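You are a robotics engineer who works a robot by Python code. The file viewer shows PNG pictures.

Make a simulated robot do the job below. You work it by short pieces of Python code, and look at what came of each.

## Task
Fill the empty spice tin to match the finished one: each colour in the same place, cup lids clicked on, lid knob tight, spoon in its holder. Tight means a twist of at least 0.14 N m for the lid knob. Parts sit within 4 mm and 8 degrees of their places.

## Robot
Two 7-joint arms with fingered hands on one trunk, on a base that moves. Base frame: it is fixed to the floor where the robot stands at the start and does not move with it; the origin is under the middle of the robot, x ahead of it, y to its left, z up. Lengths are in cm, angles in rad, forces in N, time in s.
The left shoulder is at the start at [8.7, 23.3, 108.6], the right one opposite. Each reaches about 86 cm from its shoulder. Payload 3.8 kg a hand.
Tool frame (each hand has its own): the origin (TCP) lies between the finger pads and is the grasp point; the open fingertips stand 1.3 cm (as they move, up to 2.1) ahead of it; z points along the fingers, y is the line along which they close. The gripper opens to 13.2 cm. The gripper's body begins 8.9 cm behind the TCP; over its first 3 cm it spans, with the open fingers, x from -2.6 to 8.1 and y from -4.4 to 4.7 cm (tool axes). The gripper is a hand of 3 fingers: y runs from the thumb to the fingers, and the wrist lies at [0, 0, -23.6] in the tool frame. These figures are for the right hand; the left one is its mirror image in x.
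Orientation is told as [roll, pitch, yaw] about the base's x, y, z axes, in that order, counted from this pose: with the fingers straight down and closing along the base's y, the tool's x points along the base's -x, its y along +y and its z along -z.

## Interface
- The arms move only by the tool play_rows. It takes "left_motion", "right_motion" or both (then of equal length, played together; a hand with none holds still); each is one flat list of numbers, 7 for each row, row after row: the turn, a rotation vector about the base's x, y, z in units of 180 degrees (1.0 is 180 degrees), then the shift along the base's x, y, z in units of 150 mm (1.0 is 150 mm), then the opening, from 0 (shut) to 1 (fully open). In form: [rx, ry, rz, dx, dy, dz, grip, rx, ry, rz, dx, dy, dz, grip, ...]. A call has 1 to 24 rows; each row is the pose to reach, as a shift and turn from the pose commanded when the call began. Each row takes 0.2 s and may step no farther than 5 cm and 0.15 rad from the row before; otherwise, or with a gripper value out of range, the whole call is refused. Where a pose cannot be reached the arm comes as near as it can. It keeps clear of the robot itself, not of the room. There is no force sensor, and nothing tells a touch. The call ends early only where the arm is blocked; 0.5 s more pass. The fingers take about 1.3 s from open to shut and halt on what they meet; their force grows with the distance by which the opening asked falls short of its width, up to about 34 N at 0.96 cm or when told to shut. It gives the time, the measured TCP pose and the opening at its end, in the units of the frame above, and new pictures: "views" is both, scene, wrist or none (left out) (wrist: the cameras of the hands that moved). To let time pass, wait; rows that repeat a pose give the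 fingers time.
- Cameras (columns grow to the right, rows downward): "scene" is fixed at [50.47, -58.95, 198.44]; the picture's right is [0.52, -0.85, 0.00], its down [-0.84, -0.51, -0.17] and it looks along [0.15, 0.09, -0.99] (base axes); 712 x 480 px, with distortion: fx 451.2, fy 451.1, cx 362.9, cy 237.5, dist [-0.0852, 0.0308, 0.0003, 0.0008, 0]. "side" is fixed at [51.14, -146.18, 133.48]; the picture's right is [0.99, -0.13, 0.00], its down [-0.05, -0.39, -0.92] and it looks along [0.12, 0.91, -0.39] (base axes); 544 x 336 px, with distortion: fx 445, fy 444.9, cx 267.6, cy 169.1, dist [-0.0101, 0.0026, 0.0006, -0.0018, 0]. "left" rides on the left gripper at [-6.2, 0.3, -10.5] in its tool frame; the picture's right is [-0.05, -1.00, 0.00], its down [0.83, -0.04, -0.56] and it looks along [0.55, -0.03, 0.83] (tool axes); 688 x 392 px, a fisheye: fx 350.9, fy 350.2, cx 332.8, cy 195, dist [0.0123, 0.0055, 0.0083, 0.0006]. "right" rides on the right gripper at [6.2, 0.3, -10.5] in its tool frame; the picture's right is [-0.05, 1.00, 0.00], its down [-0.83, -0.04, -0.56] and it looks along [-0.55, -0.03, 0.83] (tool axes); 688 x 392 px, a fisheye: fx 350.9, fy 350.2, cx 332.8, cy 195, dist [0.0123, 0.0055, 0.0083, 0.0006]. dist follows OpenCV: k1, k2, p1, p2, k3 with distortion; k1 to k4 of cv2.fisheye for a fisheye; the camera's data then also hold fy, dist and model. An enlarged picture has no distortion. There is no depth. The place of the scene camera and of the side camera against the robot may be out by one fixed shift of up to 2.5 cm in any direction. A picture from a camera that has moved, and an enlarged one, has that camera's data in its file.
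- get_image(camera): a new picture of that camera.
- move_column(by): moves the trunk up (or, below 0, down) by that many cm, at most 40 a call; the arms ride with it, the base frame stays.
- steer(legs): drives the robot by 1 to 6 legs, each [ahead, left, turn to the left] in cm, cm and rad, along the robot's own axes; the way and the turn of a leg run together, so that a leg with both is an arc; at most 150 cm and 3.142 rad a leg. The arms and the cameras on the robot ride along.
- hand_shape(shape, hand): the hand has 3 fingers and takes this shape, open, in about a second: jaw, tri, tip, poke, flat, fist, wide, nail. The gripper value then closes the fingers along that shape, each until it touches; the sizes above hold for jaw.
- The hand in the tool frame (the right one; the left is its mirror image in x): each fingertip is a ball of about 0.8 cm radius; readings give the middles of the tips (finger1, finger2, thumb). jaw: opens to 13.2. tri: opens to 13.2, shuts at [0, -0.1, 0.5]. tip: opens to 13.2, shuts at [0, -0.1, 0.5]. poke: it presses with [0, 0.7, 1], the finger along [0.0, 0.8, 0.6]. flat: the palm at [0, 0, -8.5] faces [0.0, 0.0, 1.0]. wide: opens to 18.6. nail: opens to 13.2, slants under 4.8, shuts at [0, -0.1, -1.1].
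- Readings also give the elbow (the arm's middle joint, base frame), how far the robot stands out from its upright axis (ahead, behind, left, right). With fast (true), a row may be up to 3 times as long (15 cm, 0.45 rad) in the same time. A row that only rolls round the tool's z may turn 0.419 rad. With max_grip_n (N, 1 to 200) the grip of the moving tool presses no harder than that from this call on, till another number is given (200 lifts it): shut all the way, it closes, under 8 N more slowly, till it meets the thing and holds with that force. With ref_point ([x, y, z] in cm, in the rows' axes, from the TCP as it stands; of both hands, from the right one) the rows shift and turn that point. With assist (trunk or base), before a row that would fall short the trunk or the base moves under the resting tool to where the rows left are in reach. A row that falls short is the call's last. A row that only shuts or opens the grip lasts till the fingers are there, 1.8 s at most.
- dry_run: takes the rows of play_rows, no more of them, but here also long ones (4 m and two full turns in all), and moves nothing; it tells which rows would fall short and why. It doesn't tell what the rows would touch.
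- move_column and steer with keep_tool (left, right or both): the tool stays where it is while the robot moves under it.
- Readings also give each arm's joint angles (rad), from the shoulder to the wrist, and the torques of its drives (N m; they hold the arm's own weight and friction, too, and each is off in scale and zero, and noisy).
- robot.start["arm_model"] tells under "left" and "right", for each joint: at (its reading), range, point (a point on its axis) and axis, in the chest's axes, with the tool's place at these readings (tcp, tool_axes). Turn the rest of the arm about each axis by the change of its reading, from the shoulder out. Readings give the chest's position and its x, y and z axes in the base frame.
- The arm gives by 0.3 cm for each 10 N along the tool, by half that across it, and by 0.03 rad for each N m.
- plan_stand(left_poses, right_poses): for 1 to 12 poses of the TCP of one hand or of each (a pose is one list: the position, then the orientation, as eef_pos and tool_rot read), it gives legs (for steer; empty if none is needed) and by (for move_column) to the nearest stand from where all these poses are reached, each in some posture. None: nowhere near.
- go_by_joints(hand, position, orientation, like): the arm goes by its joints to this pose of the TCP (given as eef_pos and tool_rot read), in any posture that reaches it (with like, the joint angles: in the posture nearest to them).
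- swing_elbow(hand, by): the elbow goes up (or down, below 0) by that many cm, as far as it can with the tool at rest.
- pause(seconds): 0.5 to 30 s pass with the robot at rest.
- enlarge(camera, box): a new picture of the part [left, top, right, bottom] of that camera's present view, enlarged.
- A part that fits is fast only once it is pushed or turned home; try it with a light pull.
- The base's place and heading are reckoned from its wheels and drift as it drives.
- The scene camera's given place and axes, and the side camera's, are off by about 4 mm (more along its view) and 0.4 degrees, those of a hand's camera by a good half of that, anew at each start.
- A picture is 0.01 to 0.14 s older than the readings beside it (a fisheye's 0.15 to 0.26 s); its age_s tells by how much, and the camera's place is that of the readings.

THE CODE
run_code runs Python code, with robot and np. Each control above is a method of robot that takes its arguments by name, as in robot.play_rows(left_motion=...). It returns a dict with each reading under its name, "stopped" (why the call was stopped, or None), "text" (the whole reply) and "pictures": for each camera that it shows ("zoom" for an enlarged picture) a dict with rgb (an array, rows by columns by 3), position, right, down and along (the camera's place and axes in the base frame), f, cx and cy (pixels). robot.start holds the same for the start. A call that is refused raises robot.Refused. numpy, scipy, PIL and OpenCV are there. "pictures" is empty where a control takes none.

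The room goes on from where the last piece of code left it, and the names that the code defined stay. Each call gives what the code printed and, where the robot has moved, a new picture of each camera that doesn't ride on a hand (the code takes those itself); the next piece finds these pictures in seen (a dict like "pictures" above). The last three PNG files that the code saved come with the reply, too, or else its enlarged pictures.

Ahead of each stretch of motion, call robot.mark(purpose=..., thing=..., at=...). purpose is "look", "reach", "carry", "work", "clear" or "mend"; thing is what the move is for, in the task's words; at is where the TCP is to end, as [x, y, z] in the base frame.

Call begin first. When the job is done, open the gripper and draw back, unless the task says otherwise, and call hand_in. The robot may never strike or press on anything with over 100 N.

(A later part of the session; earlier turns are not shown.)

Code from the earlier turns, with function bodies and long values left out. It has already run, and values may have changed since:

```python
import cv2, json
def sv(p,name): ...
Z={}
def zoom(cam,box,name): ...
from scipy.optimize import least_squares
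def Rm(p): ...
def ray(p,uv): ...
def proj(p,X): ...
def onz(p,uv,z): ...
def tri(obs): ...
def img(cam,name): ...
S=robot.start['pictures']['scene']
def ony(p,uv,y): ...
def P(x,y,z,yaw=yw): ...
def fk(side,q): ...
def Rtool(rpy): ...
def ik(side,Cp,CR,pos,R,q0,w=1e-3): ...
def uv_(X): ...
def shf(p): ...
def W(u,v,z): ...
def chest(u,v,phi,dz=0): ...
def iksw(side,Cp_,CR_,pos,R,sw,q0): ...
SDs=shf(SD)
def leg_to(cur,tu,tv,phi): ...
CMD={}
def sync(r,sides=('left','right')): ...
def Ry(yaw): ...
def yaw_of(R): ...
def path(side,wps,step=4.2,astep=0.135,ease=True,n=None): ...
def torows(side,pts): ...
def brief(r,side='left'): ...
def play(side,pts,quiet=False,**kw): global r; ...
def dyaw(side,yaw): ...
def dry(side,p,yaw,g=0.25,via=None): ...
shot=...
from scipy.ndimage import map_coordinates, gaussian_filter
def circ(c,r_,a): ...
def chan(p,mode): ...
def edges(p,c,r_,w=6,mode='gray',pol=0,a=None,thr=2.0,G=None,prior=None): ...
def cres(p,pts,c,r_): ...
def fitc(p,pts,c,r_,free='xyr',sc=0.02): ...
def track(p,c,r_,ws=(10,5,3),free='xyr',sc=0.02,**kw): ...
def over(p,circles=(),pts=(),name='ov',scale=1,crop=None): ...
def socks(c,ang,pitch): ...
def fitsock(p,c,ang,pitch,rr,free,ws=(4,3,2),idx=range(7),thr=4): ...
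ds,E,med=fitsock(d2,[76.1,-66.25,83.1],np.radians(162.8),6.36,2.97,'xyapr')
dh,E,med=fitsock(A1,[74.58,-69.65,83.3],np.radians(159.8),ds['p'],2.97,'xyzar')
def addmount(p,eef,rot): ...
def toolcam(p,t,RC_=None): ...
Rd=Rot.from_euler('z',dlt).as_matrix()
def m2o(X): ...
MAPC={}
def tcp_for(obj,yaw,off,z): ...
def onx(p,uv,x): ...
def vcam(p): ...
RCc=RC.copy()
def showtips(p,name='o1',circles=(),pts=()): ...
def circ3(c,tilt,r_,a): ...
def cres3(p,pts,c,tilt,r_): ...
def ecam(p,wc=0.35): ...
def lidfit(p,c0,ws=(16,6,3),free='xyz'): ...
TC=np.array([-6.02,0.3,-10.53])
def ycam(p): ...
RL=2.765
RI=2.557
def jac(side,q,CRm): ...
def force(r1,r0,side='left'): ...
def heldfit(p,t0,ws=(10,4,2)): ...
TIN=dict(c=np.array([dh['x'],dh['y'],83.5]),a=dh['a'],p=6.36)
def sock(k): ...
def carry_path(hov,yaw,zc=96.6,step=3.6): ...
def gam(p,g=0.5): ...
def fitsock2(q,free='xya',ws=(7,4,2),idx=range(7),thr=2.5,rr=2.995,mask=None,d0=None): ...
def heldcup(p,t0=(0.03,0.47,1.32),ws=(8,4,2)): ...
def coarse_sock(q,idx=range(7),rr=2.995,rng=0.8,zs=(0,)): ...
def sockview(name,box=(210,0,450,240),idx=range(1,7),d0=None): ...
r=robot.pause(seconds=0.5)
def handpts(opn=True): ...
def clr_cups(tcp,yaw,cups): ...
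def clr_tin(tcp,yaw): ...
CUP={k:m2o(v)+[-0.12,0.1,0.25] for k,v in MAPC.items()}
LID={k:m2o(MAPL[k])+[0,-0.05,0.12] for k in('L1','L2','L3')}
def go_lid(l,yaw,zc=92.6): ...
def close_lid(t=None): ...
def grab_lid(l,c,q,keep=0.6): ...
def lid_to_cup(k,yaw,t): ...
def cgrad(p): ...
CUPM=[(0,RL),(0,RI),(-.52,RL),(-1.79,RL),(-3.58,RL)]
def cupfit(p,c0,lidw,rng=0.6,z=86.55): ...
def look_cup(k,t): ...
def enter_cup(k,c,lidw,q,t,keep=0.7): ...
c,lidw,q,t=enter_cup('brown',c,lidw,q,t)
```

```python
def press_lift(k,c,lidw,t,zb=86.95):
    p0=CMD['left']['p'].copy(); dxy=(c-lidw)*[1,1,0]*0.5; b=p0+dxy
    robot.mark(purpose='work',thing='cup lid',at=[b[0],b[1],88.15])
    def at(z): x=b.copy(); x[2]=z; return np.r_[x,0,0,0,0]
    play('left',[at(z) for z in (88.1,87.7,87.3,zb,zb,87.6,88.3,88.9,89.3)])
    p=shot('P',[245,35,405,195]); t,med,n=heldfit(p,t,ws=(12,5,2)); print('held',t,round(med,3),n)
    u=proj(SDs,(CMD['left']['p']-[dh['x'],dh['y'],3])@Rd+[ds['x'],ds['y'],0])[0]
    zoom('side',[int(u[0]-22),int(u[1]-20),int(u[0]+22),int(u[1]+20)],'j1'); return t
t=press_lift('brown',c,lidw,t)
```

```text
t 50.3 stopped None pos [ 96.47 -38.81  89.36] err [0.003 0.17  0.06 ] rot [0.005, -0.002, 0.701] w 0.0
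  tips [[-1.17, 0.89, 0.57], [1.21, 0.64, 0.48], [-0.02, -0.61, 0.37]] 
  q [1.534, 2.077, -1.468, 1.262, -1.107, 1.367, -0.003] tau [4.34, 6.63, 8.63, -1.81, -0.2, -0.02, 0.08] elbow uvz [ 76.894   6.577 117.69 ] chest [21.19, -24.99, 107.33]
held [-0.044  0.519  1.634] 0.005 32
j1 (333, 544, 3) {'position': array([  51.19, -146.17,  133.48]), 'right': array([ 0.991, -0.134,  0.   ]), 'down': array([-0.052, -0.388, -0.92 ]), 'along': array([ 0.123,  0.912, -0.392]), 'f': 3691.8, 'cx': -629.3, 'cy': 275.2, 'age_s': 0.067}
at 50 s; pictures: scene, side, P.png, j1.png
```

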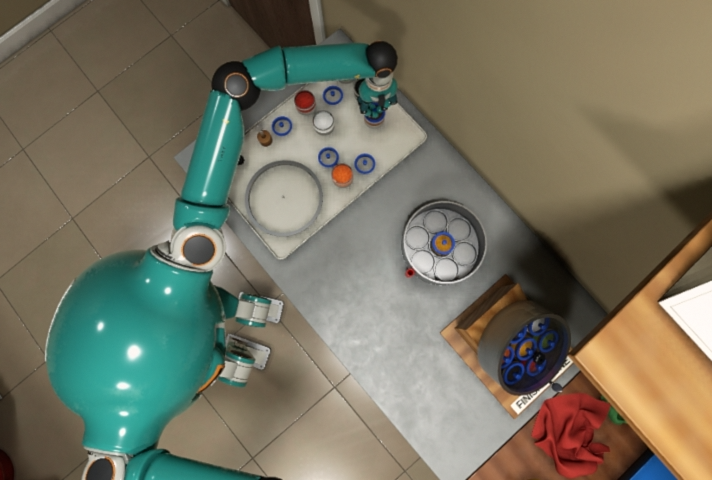

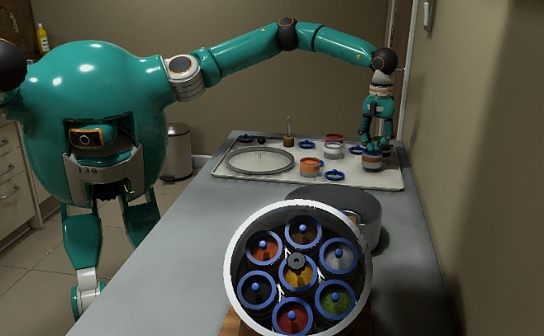

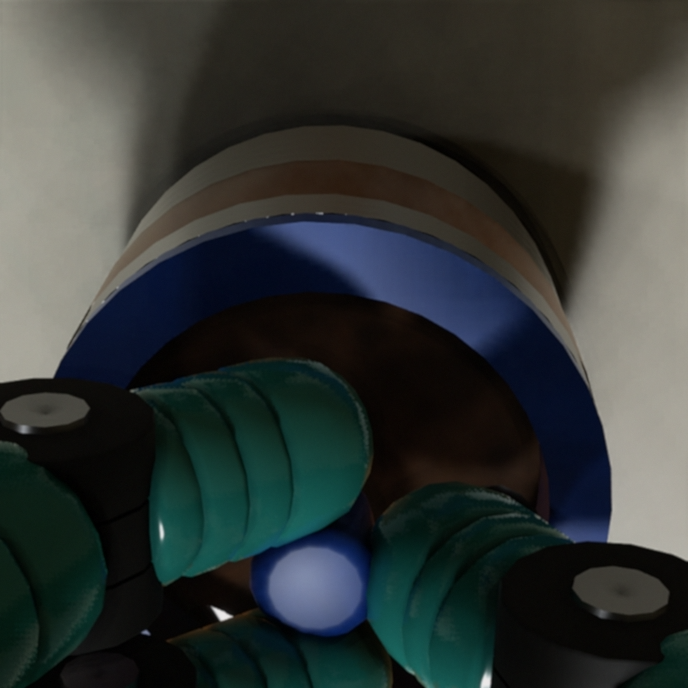

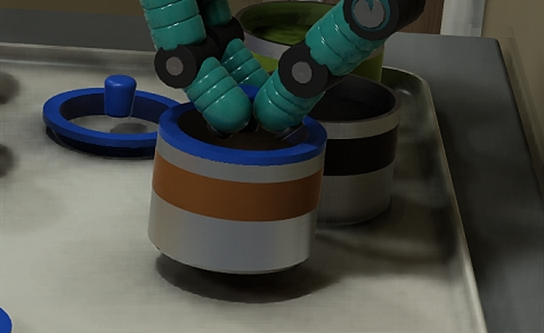

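```python
def heldfit(p,t0,ws=(10,4,2),free='xyz'):
    q=dict(p); Rt=Ry(0); q['position']=Rt@TC; q['right'],q['down'],q['along']=RCc@Rt.T
    c,rr,inl,med=track(q,Rt@np.array(t0,float),RL,ws=ws,mode='blue',pol=-1,free=free); return Rt.T@c,med,len(inl)
def look_cup(k,t):
    p=shot('K',[235,35,415,215]); t,med,n=heldfit(p,(t[0],t[1],1.35),ws=(12,5,2),free='xy'); q=ecam(p); lidw=q['e']+q['Rt']@t
    c,q,ql=cupfit(p,CUP[k],lidw); print('held',t,round(med,3),n,'cup',c,'quality',round(ql,2),'cup-lid',c-lidw)
    over(gam(q,.7),[(c+[0,0,dz],r_) for dz,r_ in CUPM]+[(lidw,RL)],[],'o1'); return c,lidw,q,t
def to_socket(k,yaw,t,zc=96.6,go=True):
    hov=tcp_for(sock(k),yaw,t[:2],90.0); p0=CMD['left']['p'].copy(); D=(hov-p0)*[1,1,0]; Ln=np.linalg.norm(D); rv=dyaw('left',yaw)
    def at(s,z): x=p0+D*s; x[2]=z; return x
    pts=path('left',[(at(0.012,p0[2]+2.8),rv*0.03,None),(at(0.2,zc-1.8),rv*0.25,None),(at(0.5,zc),rv*0.6,None),(at(1-3./Ln,zc+.1),rv*.97,None),(at(1,zc-.4),rv,None)],step=3.7)
    pts+=[np.r_[at(1,z),rv,0] for z in (95.2,93.2,91.4,90.3,90.0)]
    tx=robot.dry_run(left_motion=torows('left',pts))['text'].split('\n')[0]; print(len(pts),'rows',tx)
    if 'every row' not in tx or not go: return None
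    robot.mark(purpose='carry',thing=k+' cup',at=[hov[0],hov[1],88.25])
    play('left',pts); return look_sock(k,t)
def tinfit(p):
    q=ecam(p); G=chan(q,'log'); a=np.linspace(0,2*np.pi,120,endpoint=False); best=None
    g1=np.arange(-.7,.71,.05)
    def gr(c_,r1,r2): 
        return map_coordinates(G,proj(q,circ(c_,r2,a)).T[::-1],order=1,cval=np.nan)-map_coordinates(G,proj(q,circ(c_,r1,a)).T[::-1],order=1,cval=np.nan)
    for dx in g1:
        for dy in g1:
            c_=np.array([TIN['c'][0]+dx,TIN['c'][1]+dy,89.46]); sc=np.nansum(np.sqrt(np.minimum(np.abs(gr(c_,10.07,10.17)),30)))+np.nansum(np.sqrt(np.minimum(np.abs(gr(c_,RTI-.05,RTI+.05)),30)))
            if best is None or sc>best[0]: best=(sc,c_)
    c_=best[1]
    for w in (2,1.5):
        eo=edges(q,c_,10.12,w=w,G=G,a=a,thr=1.5); ei=edges(q,c_,RTI,w=w,G=G,a=a,thr=1.5)
        s=least_squares(lambda x:np.r_[cres(q,eo,x,10.12),cres(q,ei,x,RTI)],c_,loss='cauchy',f_scale=.025); c_=s.x
    return c_,q,np.vstack([eo,ei])[np.abs(s.fun)<.06]
_,RTI,_,med=track(ecam(Z['A1']),[74.5,-69.6,89.45],9.85,ws=(4,2),free='xyr',pol=1); print('inner rim',RTI,med)
_,rto,_,med=track(ecam(Z['A1']),[74.5,-69.6,89.45],10.12,ws=(3,2),free='xyr'); print('outer',rto,med); RTI+=10.12-rto
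def look_sock(k,t):
    p=shot('S0'); c_,q,inl=tinfit(p); print('tin by rim',c_,len(inl))
    p=shot('S1',[190,0,470,280]); t,med,n=heldfit(p,(t[0],t[1],1.35),ws=(10,4,2),free='xy'); q1=ecam(p); lidw=q1['e']+q1['Rt']@t
    S_=sock(k)+np.r_[c_[:2]-TIN['c'][:2],c_[2]-89.46]; print('held',t,n,'sock-lid',S_-lidw)
    over(gam(q),[(c_,10.12),(c_,RTI)],[inl],'o2',1.5)
    over(gam(q1),[(s_+S_-sock(k),2.995) for s_ in socks(TIN['c'],TIN['a'],TIN['p'])]+[(lidw,RL),(lidw-[0,0,3.86],RL)],[],'o1'); return S_,lidw,q1,t
t,_,_=heldfit(Z['P'],(t[0],t[1],1.35),free='xy'); print(t)
res=to_socket('brown',-0.27,t)
```

```text
inner rim 9.752558169574929 0.018361561845395613
outer 10.08004563543017 0.031724228269366606
[-0.049  0.536  1.35 ]
17 rows every row is in reach
t 54.0 stopped None pos [ 79.75 -72.44  90.03] err [-0.128  0.03   0.03 ] rot [-0.002, 0.003, -0.271] w 0.0
  tips [[-1.17, 0.89, 0.57], [1.21, 0.64, 0.48], [-0.02, -0.61, 0.37]] 
  q [1.834, 1.189, -1.147, 0.778, -1.58, 1.679, -0.487] tau [16.76, 4.87, 7.34, 1.51, -0.22, -0.14, 0.03] elbow uvz [ 80.958 -20.012 110.38 ] chest [21.18, -25.0, 107.36]
tin by rim [ 74.1   -69.925  89.358] 100
held [-0.054  0.553  1.35 ] 63 sock-lid [ 0.103 -0.17  -5.066]
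at 54 s; pictures: scene, side, S1.png, o2.png, o1.png
```

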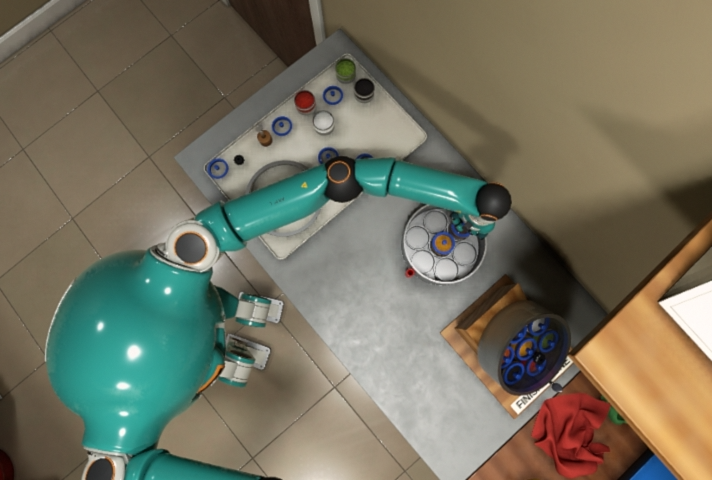

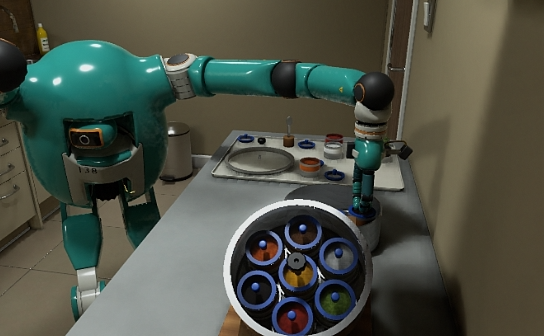

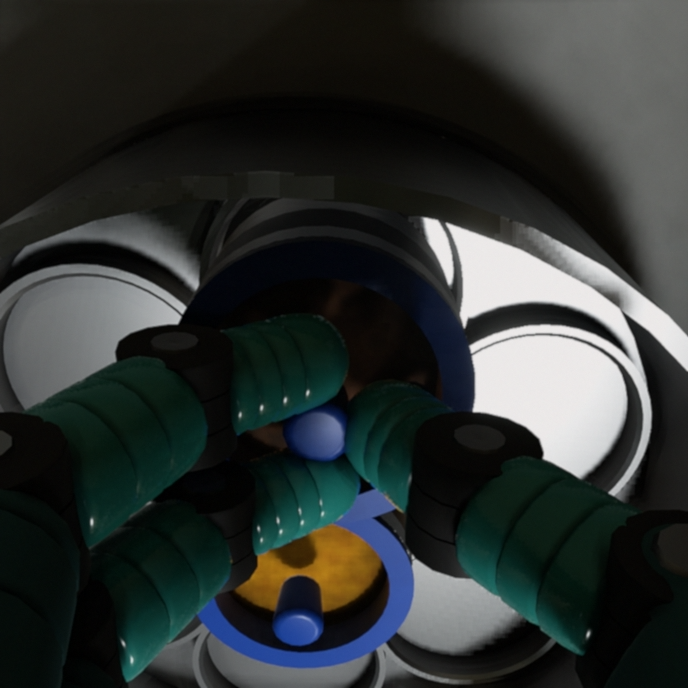

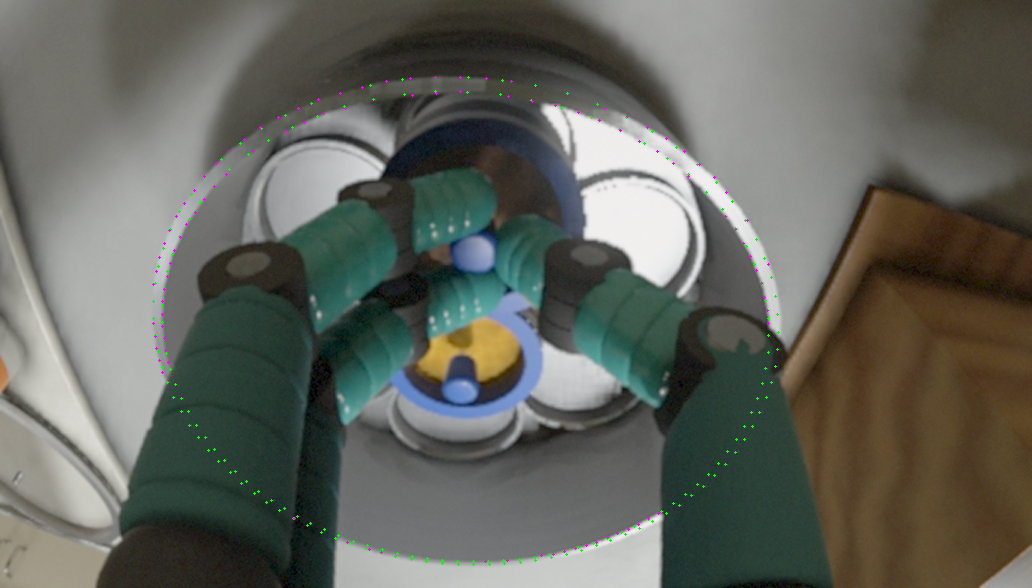

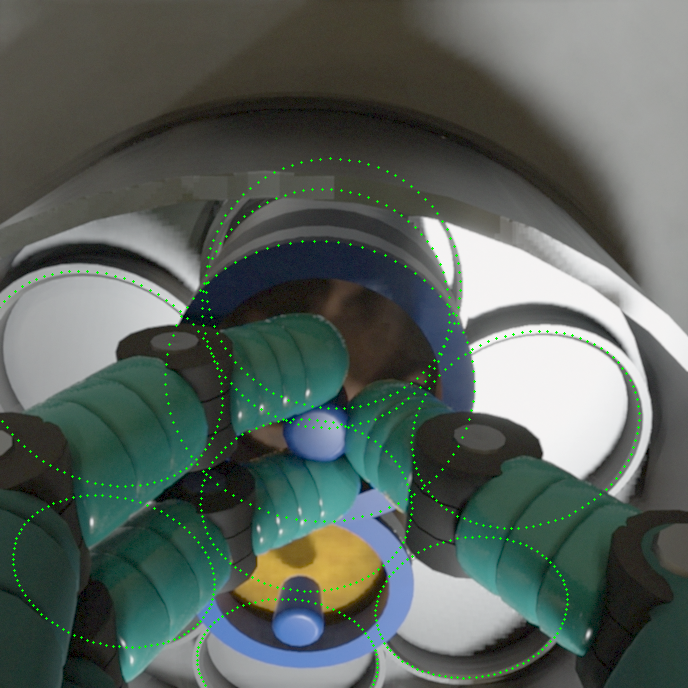

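```python
def seat(k,S_,lidw,q,t,keep=0.8):
    r0=r; p0=CMD['left']['p'].copy(); err=(q['e']-p0)*[1,1,0]; dxy=(S_-lidw)*[1,1,0]+(1-keep)*err; dz=87.85-p0[2]
    robot.mark(purpose='carry',thing=k+' cup',at=(p0+dxy+[0,0,dz]).tolist())
    play('left',[np.r_[p0+dxy*a_+[0,0,dz*b_],0,0,0,0] for a_,b_ in((.85,.12),(1,.35),(1,.6),(1,.83),(1,1))]); print('F',force(r,r0))
    if r['left_eef_pos'][2]>88.45: print('NOT SEATED'); shot('S1',[190,0,470,280]); return False
    p0=CMD['left']['p'].copy(); robot.mark(purpose='clear',thing=k+' cup',at=(p0+[0,0,3]).tolist())
    play('left',[np.r_[p0+[0,0,.35],0,0,0,0.05],np.r_[p0+[0,0,.42],0,0,0,0.12]])
    p=shot('S0'); c_,q,inl=tinfit(p); S_=sock(k)+np.r_[c_[:2]-TIN['c'][:2],c_[2]-89.46]
    p=shot('S1',[190,0,470,280]); t,med,n=heldfit(p,(t[0],t[1],1.35),ws=(10,4,2)); q1=ecam(p); lidw=q1['e']+q1['Rt']@t; print('tin',c_,'lid',t,'lid-sock',lidw-S_)
    over(gam(q1),[],[],'o1'); return True
ok=seat('brown',*res)
```

```text
t 55.3 stopped None pos [ 79.77 -72.58  88.26] err [-0.189  0.06   0.41 ] rot [-0.009, -0.001, -0.271] w 0.0
  tips [[-1.17, 0.89, 0.57], [1.21, 0.64, 0.48], [-0.02, -0.61, 0.37]] 
  q [1.803, 1.182, -1.145, 0.777, -1.578, 1.642, -0.487] tau [11.8, 3.23, 5.97, 1.75, -0.04, -0.14, 0.08] elbow uvz [ 80.776 -19.556 109.64 ] chest [21.14, -24.98, 107.56]
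F [0.634 0.163 8.873]
t 56.6 stopped None pos [ 79.77 -72.55  88.23] err [-0.189  0.09  -0.04 ] rot [-0.003, -0.001, -0.271] w 2.05
  tips [[-1.17, 1.64, 0.46], [1.2, 1.78, 0.56], [0.04, -1.73, 0.31]] 
  q [1.805, 1.18, -1.147, 0.777, -1.578, 1.648, -0.487] tau [16.03, 4.57, 7.07, 1.07, -0.15, -0.12, 0.07] elbow uvz [ 80.776 -19.556 109.64 ] chest [21.19, -25.02, 107.54]
tin [ 74.073 -69.872  89.437] lid [-0.092  0.517  1.202] lid-sock [-0.012 -0.007  3.385]
at 57 s; pictures: scene, side, S0.png, S1.png, o1.png
```

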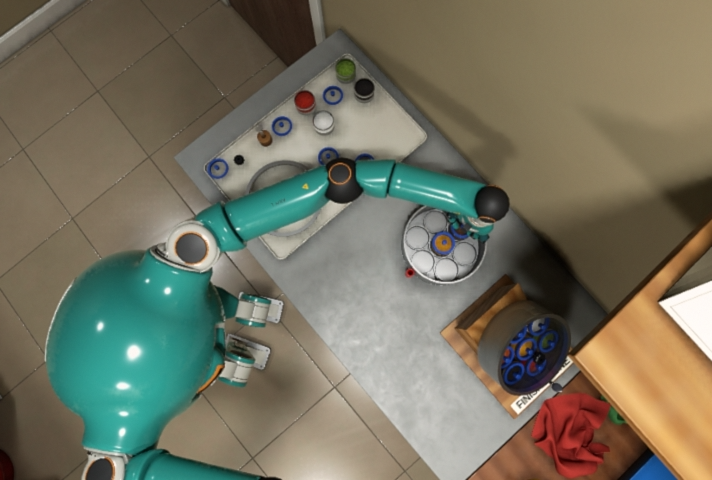

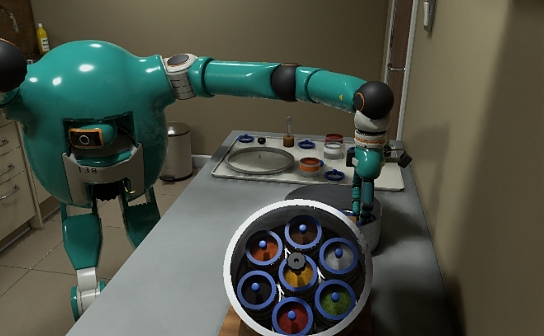

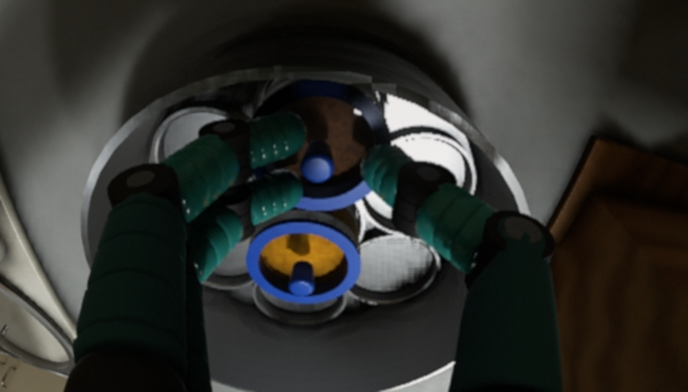

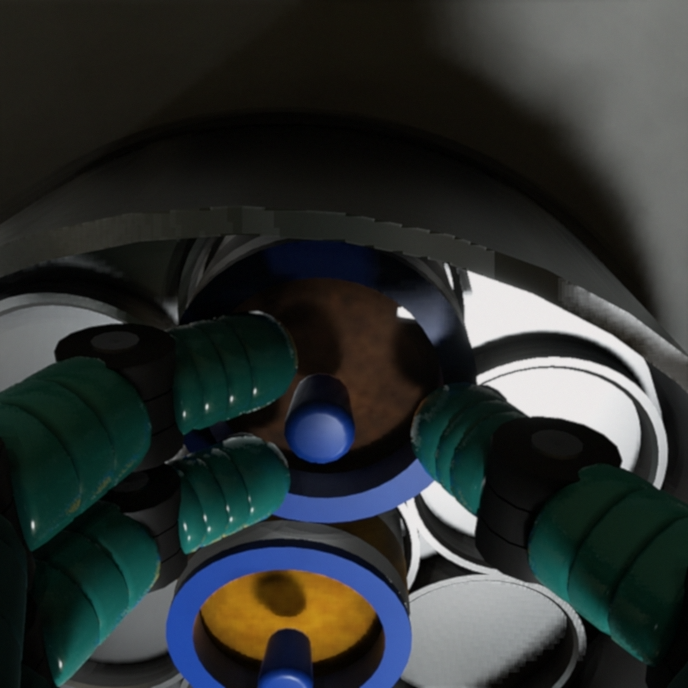

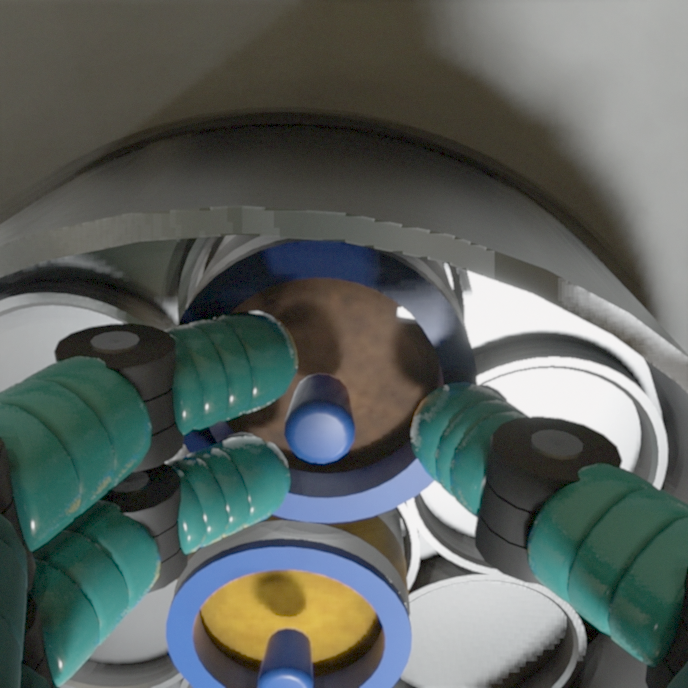

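```python
TIN['c'][:2]=[74.09,-69.85]
def grab_lid(l,c,q,keep=0.6):
    yaw=yaw_of(CMD['left']['R']); err=(q['e']-CMD['left']['p'])*[1,1,0]
    tgt=tcp_for(c,yaw,(0.0,0.33),84.62)-keep*err; p0=CMD['left']['p'].copy(); D=tgt-p0
    play('left',[np.r_[p0+D*np.array([a_,a_,b_]),0,0,0,.12] for a_,b_ in((.8,.3),(1,.65),(1,.92),(1,1))])
    p=shot('H2',[230,30,450,250]); t,med,n=heldfit(p,(0,.33,1.4),ws=(20,6,2)); print('lid tool',t,round(med,3),n)
    if abs(t[0])>0.35 or not(-0.1<t[1]<0.75) or t[2]>1.75 or n<50: print('NOT CLOSED'); showtips(p); return None
    t=t.copy(); t[2]-=0.15
    return close_lid(t)
c,q=go_lid('L4',-0.2)
tt=q['Rt'].T@(c-q['e'])
if np.hypot(tt[0],tt[1]-.33)<0.7 and abs(c[2]-83.4)<.3: t=grab_lid('L4',c,q)
```

```text
11 rows
t 59.2 stopped None pos [ 84.22 -42.25  86.61] err [ 0.135  0.096 -0.09 ] rot [-0.002, -0.002, -0.202] w 1.59
  tips [[-1.2, 1.48, 0.44], [1.2, 1.65, 0.52], [-0.06, -1.59, 0.43]] 
  q [1.477, 2.182, -1.379, 1.805, -1.199, 1.21, -0.473] tau [3.53, 6.39, 8.9, -1.11, -0.21, -0.14, 0.15] elbow uvz [ 74.938   8.415 119.77 ] chest [21.14, -24.87, 107.5]
lid [ 84.387 -42.218  83.411] 0.007 88 tool [-0.13   0.056  3.182]
t 60.6 stopped None pos [ 84.19 -42.43  84.67] err [-0.035  0.173  0.05 ] rot [-0.002, -0.002, -0.202] w 1.59
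  tips [[-1.2, 1.48, 0.44], [1.2, 1.65, 0.52], [-0.06, -1.59, 0.43]] 
  q [1.452, 2.155, -1.403, 1.806, -1.211, 1.155, -0.461] tau [2.96, 6.38, 8.42, -1.13, -0.23, -0.15, 0.06] elbow uvz [ 75.904   7.85  119.47 ] chest [21.13, -24.86, 107.5]
lid tool [0.29  0.302 1.528] 0.009 21
NOT CLOSED
at 61 s; pictures: scene, side, H.png, H2.png, o1.png
```

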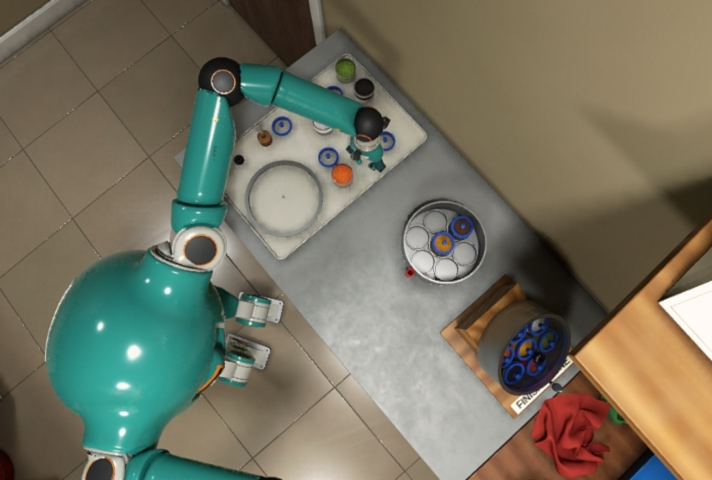

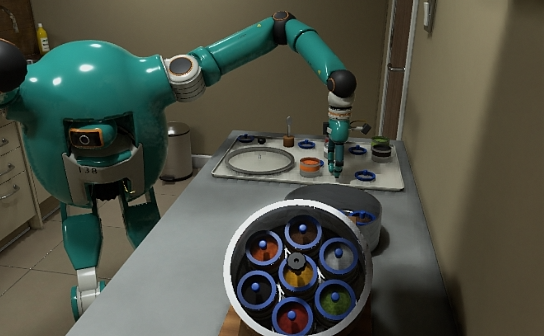

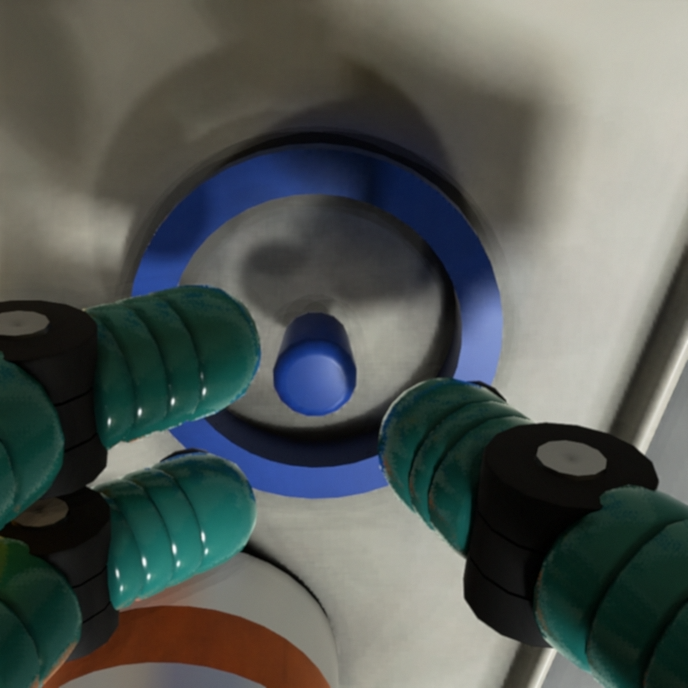

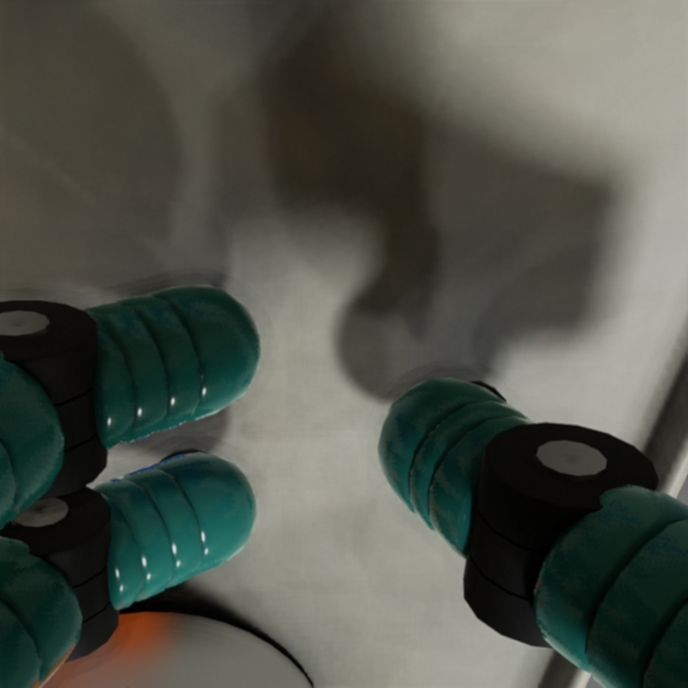

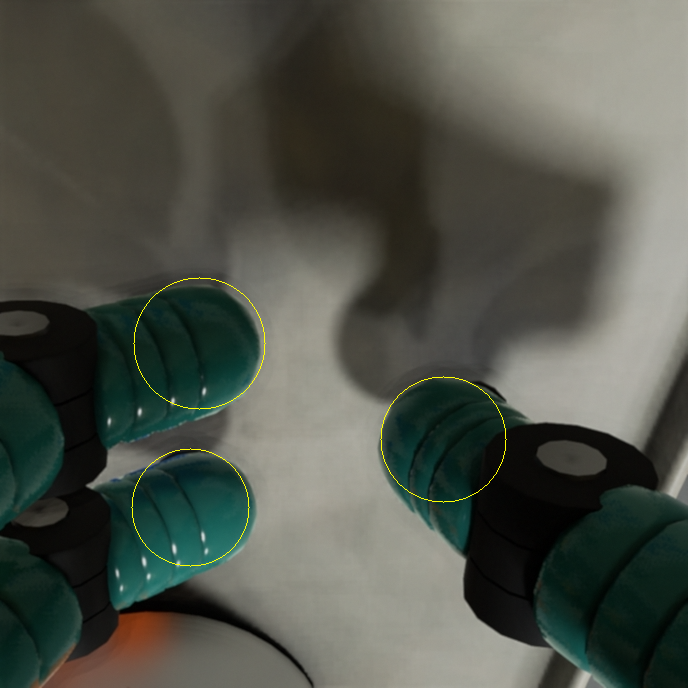

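```python
p=shf(zoom('scene',[340,90,430,180],'j2')); zoom('side',[320,150,400,195],'j1'); shot('H4',[150,-0,500,200])
c_,_,inl,med=track(p,onz(shf(S),(387,141),83.3),RL,ws=(25,8,3),mode='blue',pol=-1,free='xy'); print(c_,m2o(c_),len(inl),med,uv_(c_))
```

```text
j2 (481, 712, 3) {'position': array([ 50.51, -58.94, 198.44]), 'right': array([ 0.521, -0.854,  0.   ]), 'down': array([-0.841, -0.513, -0.171]), 'along': array([ 0.146,  0.089, -0.985]), 'f': 2370.9, 'cx': 238.7, 'cy': 783.4, 'age_s': 0.054}
j1 (333, 544, 3) {'position': array([  51.19, -146.17,  133.48]), 'right': array([ 0.991, -0.134,  0.   ]), 'down': array([-0.052, -0.388, -0.92 ]), 'along': array([ 0.123,  0.912, -0.392]), 'f': 3014.2, 'cx': -355.1, 'cy': 143.3, 'age_s': 0.095}
[ 92.684 -39.601  83.3  ] [ 92.169 -43.551  83.3  ] 66 0.015492792175581194 [100.431  -8.496  83.3  ]
at 61 s; pictures: j2.png, j1.png, H4.png
```

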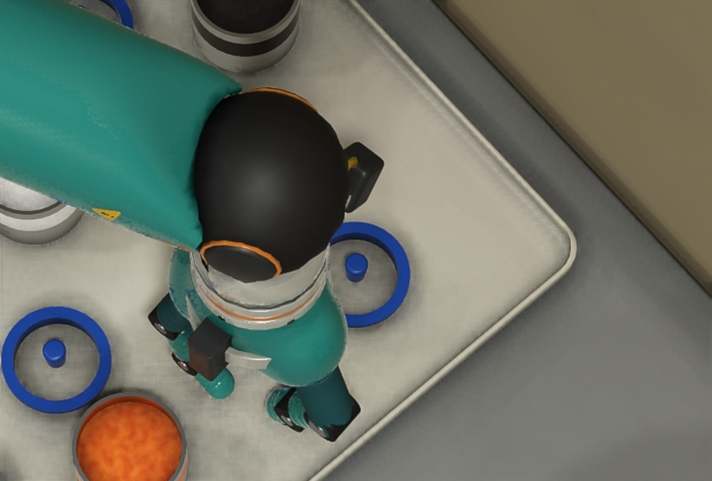

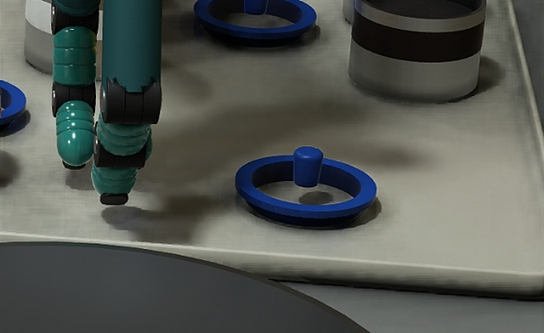

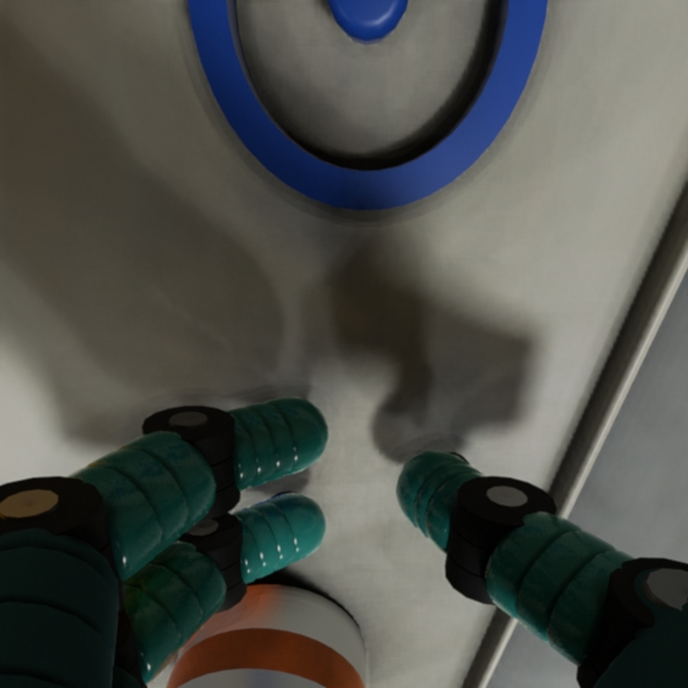

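```python
c,q,inl,med=lidfit(Z['H4'],m2o(c_)+[0,0,.12],ws=(30,10,3),free='xy'); print(c,len(inl),med); LID['L4']=c
def grab_lid(l,c,q,keep=0.6):
    yaw=yaw_of(CMD['left']['R']); e=q['e']-CMD['left']['p']; err=e*[1,1,0]
    tgt=tcp_for(c,yaw,(0.0,0.33),84.92-e[2]-0.15)-keep*err; p0=CMD['left']['p'].copy(); D=tgt-p0
    play('left',[np.r_[p0+D*np.array([a_,a_,b_]),0,0,0,.12] for a_,b_ in((.85,.3),(1,.65),(1,.9),(1,1))])
    p=shot('H2',[230,30,450,250]); t,med,n=heldfit(p,(0,.33,1.5),ws=(20,6,2)); print('lid tool',t,round(med,3),n)
    if abs(t[0])>0.35 or not(-0.1<t[1]<0.75) or t[2]>1.85 or n<50: print('NOT CLOSED'); showtips(p); return None
    t=t.copy(); t[2]=0.5*(t[2]-0.12)+0.5*(r['left_eef_pos'][2]-83.42)-0.06
    return close_lid(t)
yaw=0.2; hov=tcp_for(c,yaw,(0,.35),86.7); p0=CMD['left']['p'].copy(); rv=dyaw('left',yaw)
robot.mark(purpose='mend',thing='cup lid',at=[hov[0],hov[1],84.9])
v=p0+0.35*(hov-p0); v[2]=87.0
play('left',path('left',[(p0+[0.4,0,1.2],rv*.1,None),(v,rv*.5,None),(hov,rv,None)],step=2.4))
p=shot('H',[230,30,450,250]); c,q,inl,med=lidfit(p,c,ws=(30,10,4,2)); tt=q['Rt'].T@(c-q['e']); print('lid',c,round(med,3),len(inl),'tool',tt)
if np.hypot(tt[0],tt[1]-.33)<0.7 and abs(c[2]-83.4)<.3:
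    robot.mark(purpose='reach',thing='cup lid',at=[hov[0],hov[1],84.9]); t=grab_lid('L4',c,q)
```

```text
[ 92.086 -43.738  83.42 ] 61 0.004174546188208783
t 62.1 stopped None pos [ 91.95 -44.15  86.57] err [-0.206 -0.069 -0.13 ] rot [0.003, -0.002, 0.202] w 1.59
  tips [[-1.2, 1.48, 0.44], [1.2, 1.65, 0.52], [-0.06, -1.59, 0.43]] 
  q [1.424, 2.016, -1.335, 1.415, -1.155, 1.297, -0.291] tau [5.66, 9.21, 9.07, -0.66, -0.25, -0.14, 0.08] elbow uvz [ 78.127   4.983 117.33 ] chest [21.13, -24.85, 107.5]
lid [ 92.223 -43.747  83.525] 0.008 83 tool [-0.323  0.341  3.061]
t 63.2 stopped None pos [ 92.3  -43.99  84.82] err [-0.099  0.035 -0.066] rot [0.001, -0.002, 0.2] w 1.59
  tips [[-1.2, 1.48, 0.44], [1.2, 1.65, 0.52], [-0.06, -1.59, 0.43]] 
  q [1.398, 2.0, -1.36, 1.407, -1.145, 1.248, -0.305] tau [5.48, 8.92, 8.27, -1.52, -0.19, -0.1, 0.02] elbow uvz [ 78.419   4.195 116.85 ] chest [21.13, -24.87, 107.5]
lid tool [0.027 0.279 1.428] 0.005 77
t 64.3 stopped None pos [ 92.33 -43.98  84.84] err [-0.069  0.045 -0.046] rot [0.001, -0.002, 0.2] w 0.12
  tips [[-1.17, 0.62, 0.54], [1.13, 1.1, 0.5], [-0.02, -1.02, 0.38]] 
  q [1.398, 2.0, -1.36, 1.407, -1.145, 1.248, -0.305] tau [5.73, 8.7, 8.51, -0.76, -0.18, -0.18, 0.01] elbow uvz [ 78.419   4.195 116.85 ] chest [21.14, -24.86, 107.5]
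held [0.026 0.393 1.42 ] 0.004 57
at 64 s; pictures: scene, side, H.png, H2.png, H3.png
```

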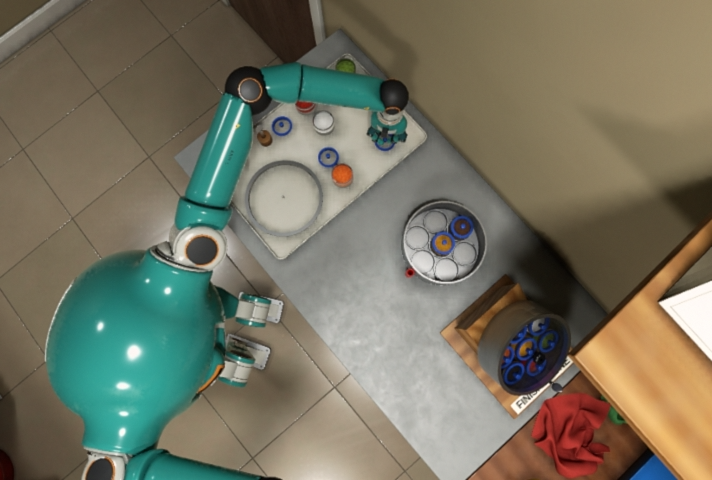

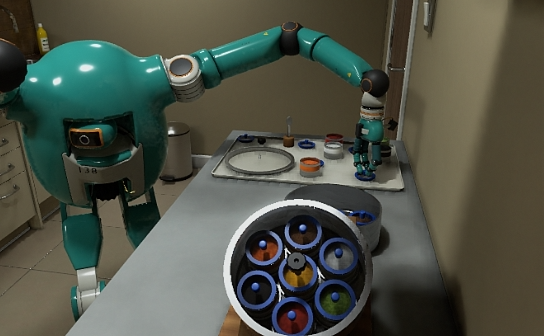

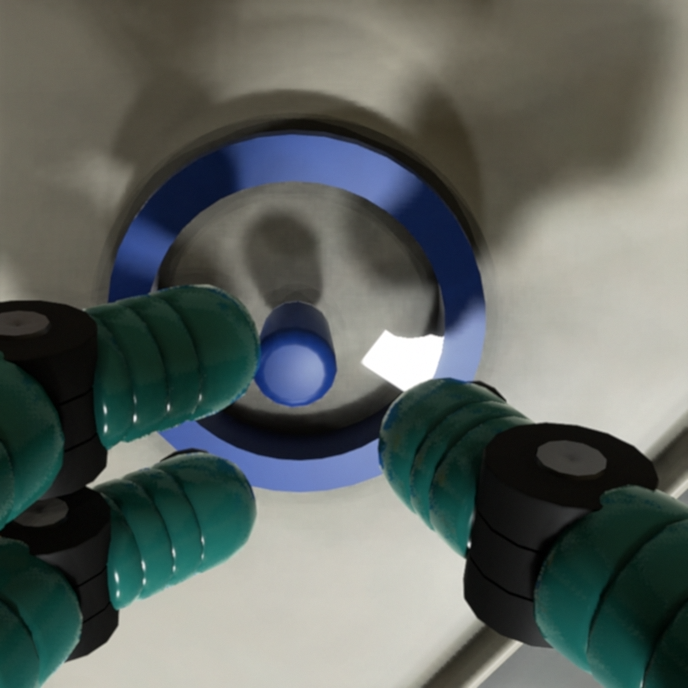

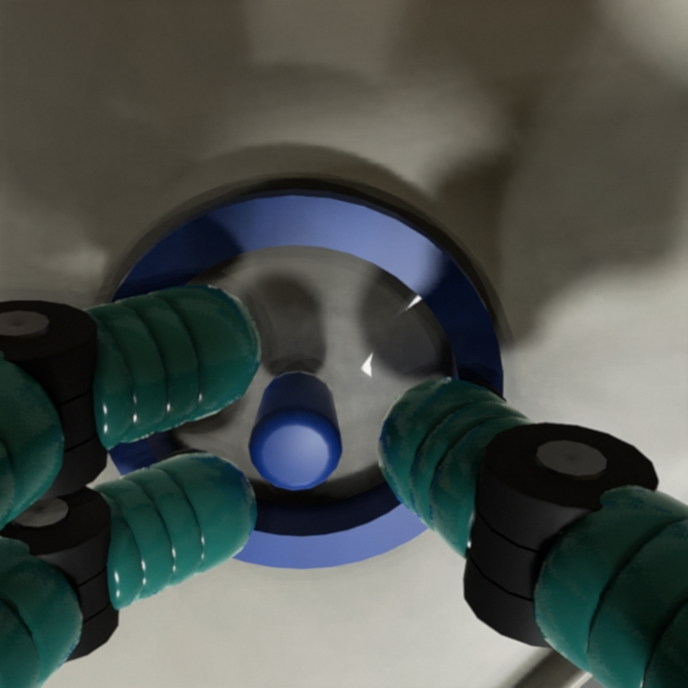

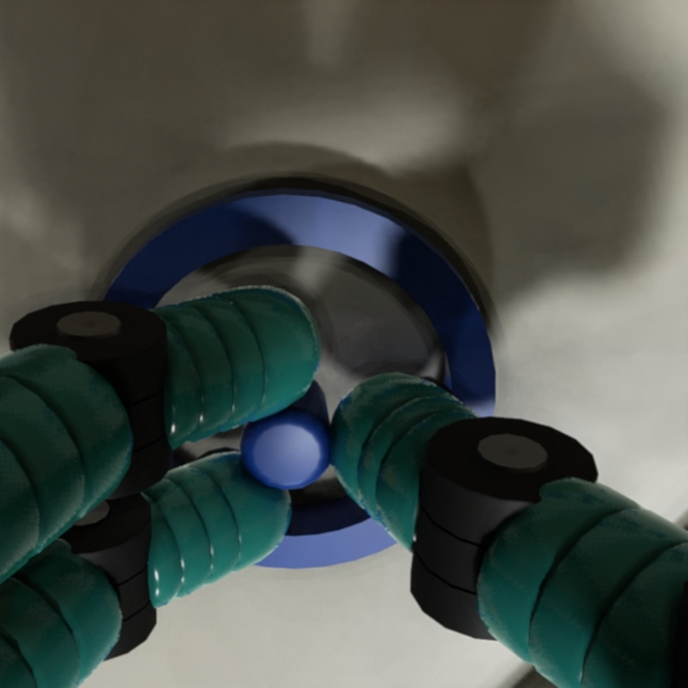

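```python
CUP['black']=m2o(MAPC['black'])+[-0.05,-0.1,0.25]
lid_to_cup('black',1.05,t); c,lidw,q,t=look_cup('black',t)
```

```text
9 rows
t 66.5 stopped None pos [102.01 -32.05  90.14] err [-0.024  0.063  0.04 ] rot [-0.001, 0.004, 1.05] w 0.02
  tips [[-1.21, 0.76, 0.57], [1.19, 1.09, 0.6], [0.01, -0.78, 0.45]] 
  q [1.382, 2.063, -1.497, 0.963, -0.93, 1.382, 0.021] tau [2.98, 9.8, 7.56, -1.77, -0.19, -0.13, -0.04] elbow uvz [ 77.522   5.952 117.5  ] chest [21.13, -24.97, 107.27]
held [-0.071  0.496  1.35 ] 0.005 43 cup [102.056 -31.827  86.55 ] quality 2.34 cup-lid [ 0.436 -0.128 -2.203]
at 67 s; pictures: scene, side, K.png, o1.png
```

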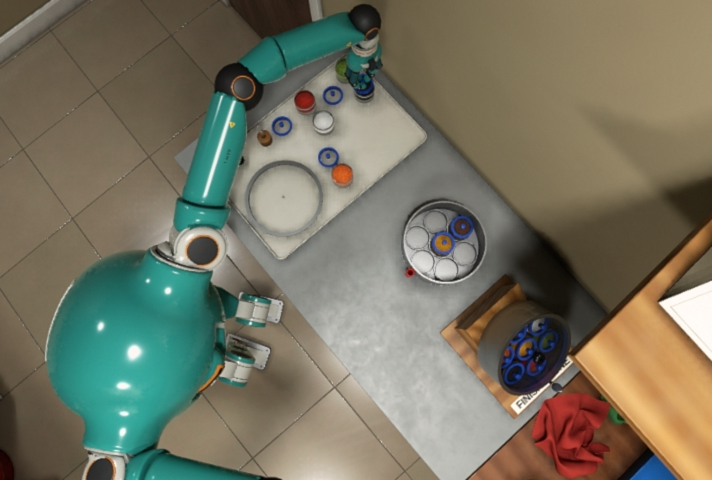

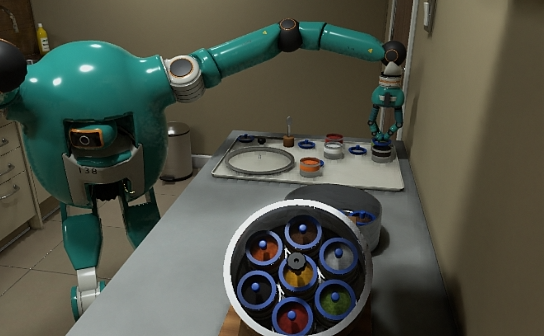

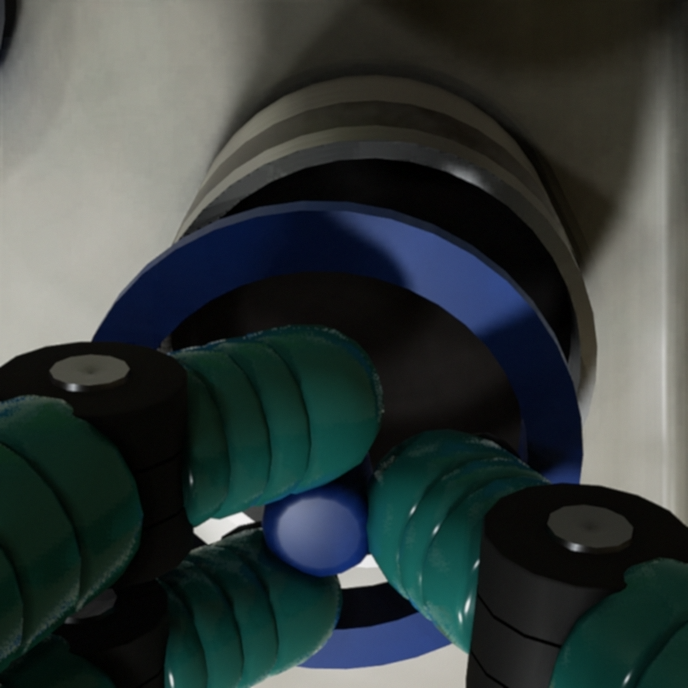

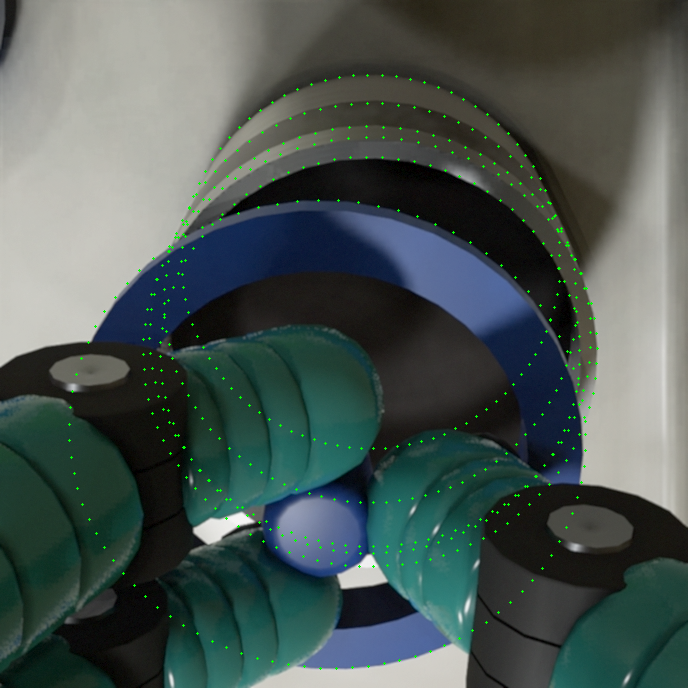

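```python
def heldfit2(p,t0,ws=(10,4,2)):
    q=dict(p); Rt=Ry(0); q['position']=Rt@TC; q['right'],q['down'],q['along']=RCc@Rt.T; G=chan(q,'blue'); c=Rt@np.array(t0,float)
    ai=np.radians(np.linspace(-75,60,50)); ao=np.radians(np.r_[np.linspace(-130,-50,30),np.linspace(40,75,12),np.linspace(150,215,15)])
    for i,w in enumerate(ws):
        ei=edges(q,c,2.177,w=w,G=G,pol=1,a=ai,thr=4); eo=edges(q,c,RL,w=w,G=G,pol=-1,a=ao,thr=4)
        s=least_squares(lambda x:np.r_[cres(q,ei,np.r_[x,c[2]],2.177),cres(q,eo,np.r_[x,c[2]],RL)],c[:2],loss='cauchy',f_scale=.05 if i==0 else .02); c=np.r_[s.x,c[2]]
    return Rt.T@c,float(np.median(np.abs(s.fun))),int((np.abs(s.fun)<.05).sum())
for nm in('C7','C9','C11','P','K','H3'): print(nm,heldfit2(Z[nm],(0,.48,1.35)))
def look_cup(k,t):
    p=shot('K',[235,35,415,215]); t,med,n=heldfit2(p,(t[0],t[1],1.37)); q=ecam(p); lidw=q['e']+q['Rt']@t
    c,q,ql=cupfit(p,CUP[k],lidw); print('held',t,round(med,3),n,'cup',c,'quality',round(ql,2),'cup-lid',c-lidw)
    over(gam(q,.7),[(c+[0,0,dz],r_) for dz,r_ in CUPM]+[(lidw,RL)],[],'o1'); return c,lidw,q,t
def sidezoom(name='j1',dz=3):
    u=proj(SDs,(CMD['left']['p']-[dh['x'],dh['y'],dz])@Rd+[ds['x'],ds['y'],0])[0]
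    robot.enlarge(camera='side',box=[int(u[0]-22),int(u[1]-18),int(u[0]+22),int(u[1]+18)]); 
    p=robot.enlarge(camera='side',box=[int(u[0]-22),int(u[1]-18),int(u[0]+22),int(u[1]+18)])['pictures']['zoom']; Z[name]=p; sv(p,name+'.png')
t,_,_=heldfit2(Z['K'],(0,.48,1.37)); lidw=q['e']+q['Rt']@t
c,lidw,q,t=enter_cup('black',c,lidw,q,t); sidezoom()
```

```text
C7 (array([0.042, 0.455, 1.35 ]), 0.0038800286661078154, 65)
C9 (array([0.054, 0.446, 1.35 ]), 0.0035398316605510516, 61)
C11 (array([0.042, 0.473, 1.35 ]), 0.004182695920196711, 59)
P (array([-0.035,  0.539,  1.35 ]), 0.0046617740009362585, 71)
K (array([0.036, 0.522, 1.35 ]), 0.005781790149356869, 69)
H3 (array([0.008, 0.4  , 1.35 ]), 0.006492743172497928, 73)
t 67.8 stopped None pos [102.61 -31.94  88.64] err [0.068 0.182 0.22 ] rot [-0.009, -0.001, 1.05] w 0.04
  tips [[-1.24, 0.74, 0.46], [1.26, 1.05, 0.43], [0.0, -0.66, 0.37]] 
  q [1.365, 2.035, -1.525, 0.941, -0.902, 1.346, 0.003] tau [2.54, 8.2, 5.82, -0.94, -0.14, -0.1, 0.06] elbow uvz [ 77.85    5.629 116.87 ] chest [21.2, -24.98, 107.34]
held [0.042 0.535 1.37 ] 0.006 47 cup [102.356 -31.365  86.55 ] quality 1.93 cup-lid [ 0.23   0.421 -0.685]
at 68 s; pictures: scene, side, K.png, o1.png, j1.png
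```

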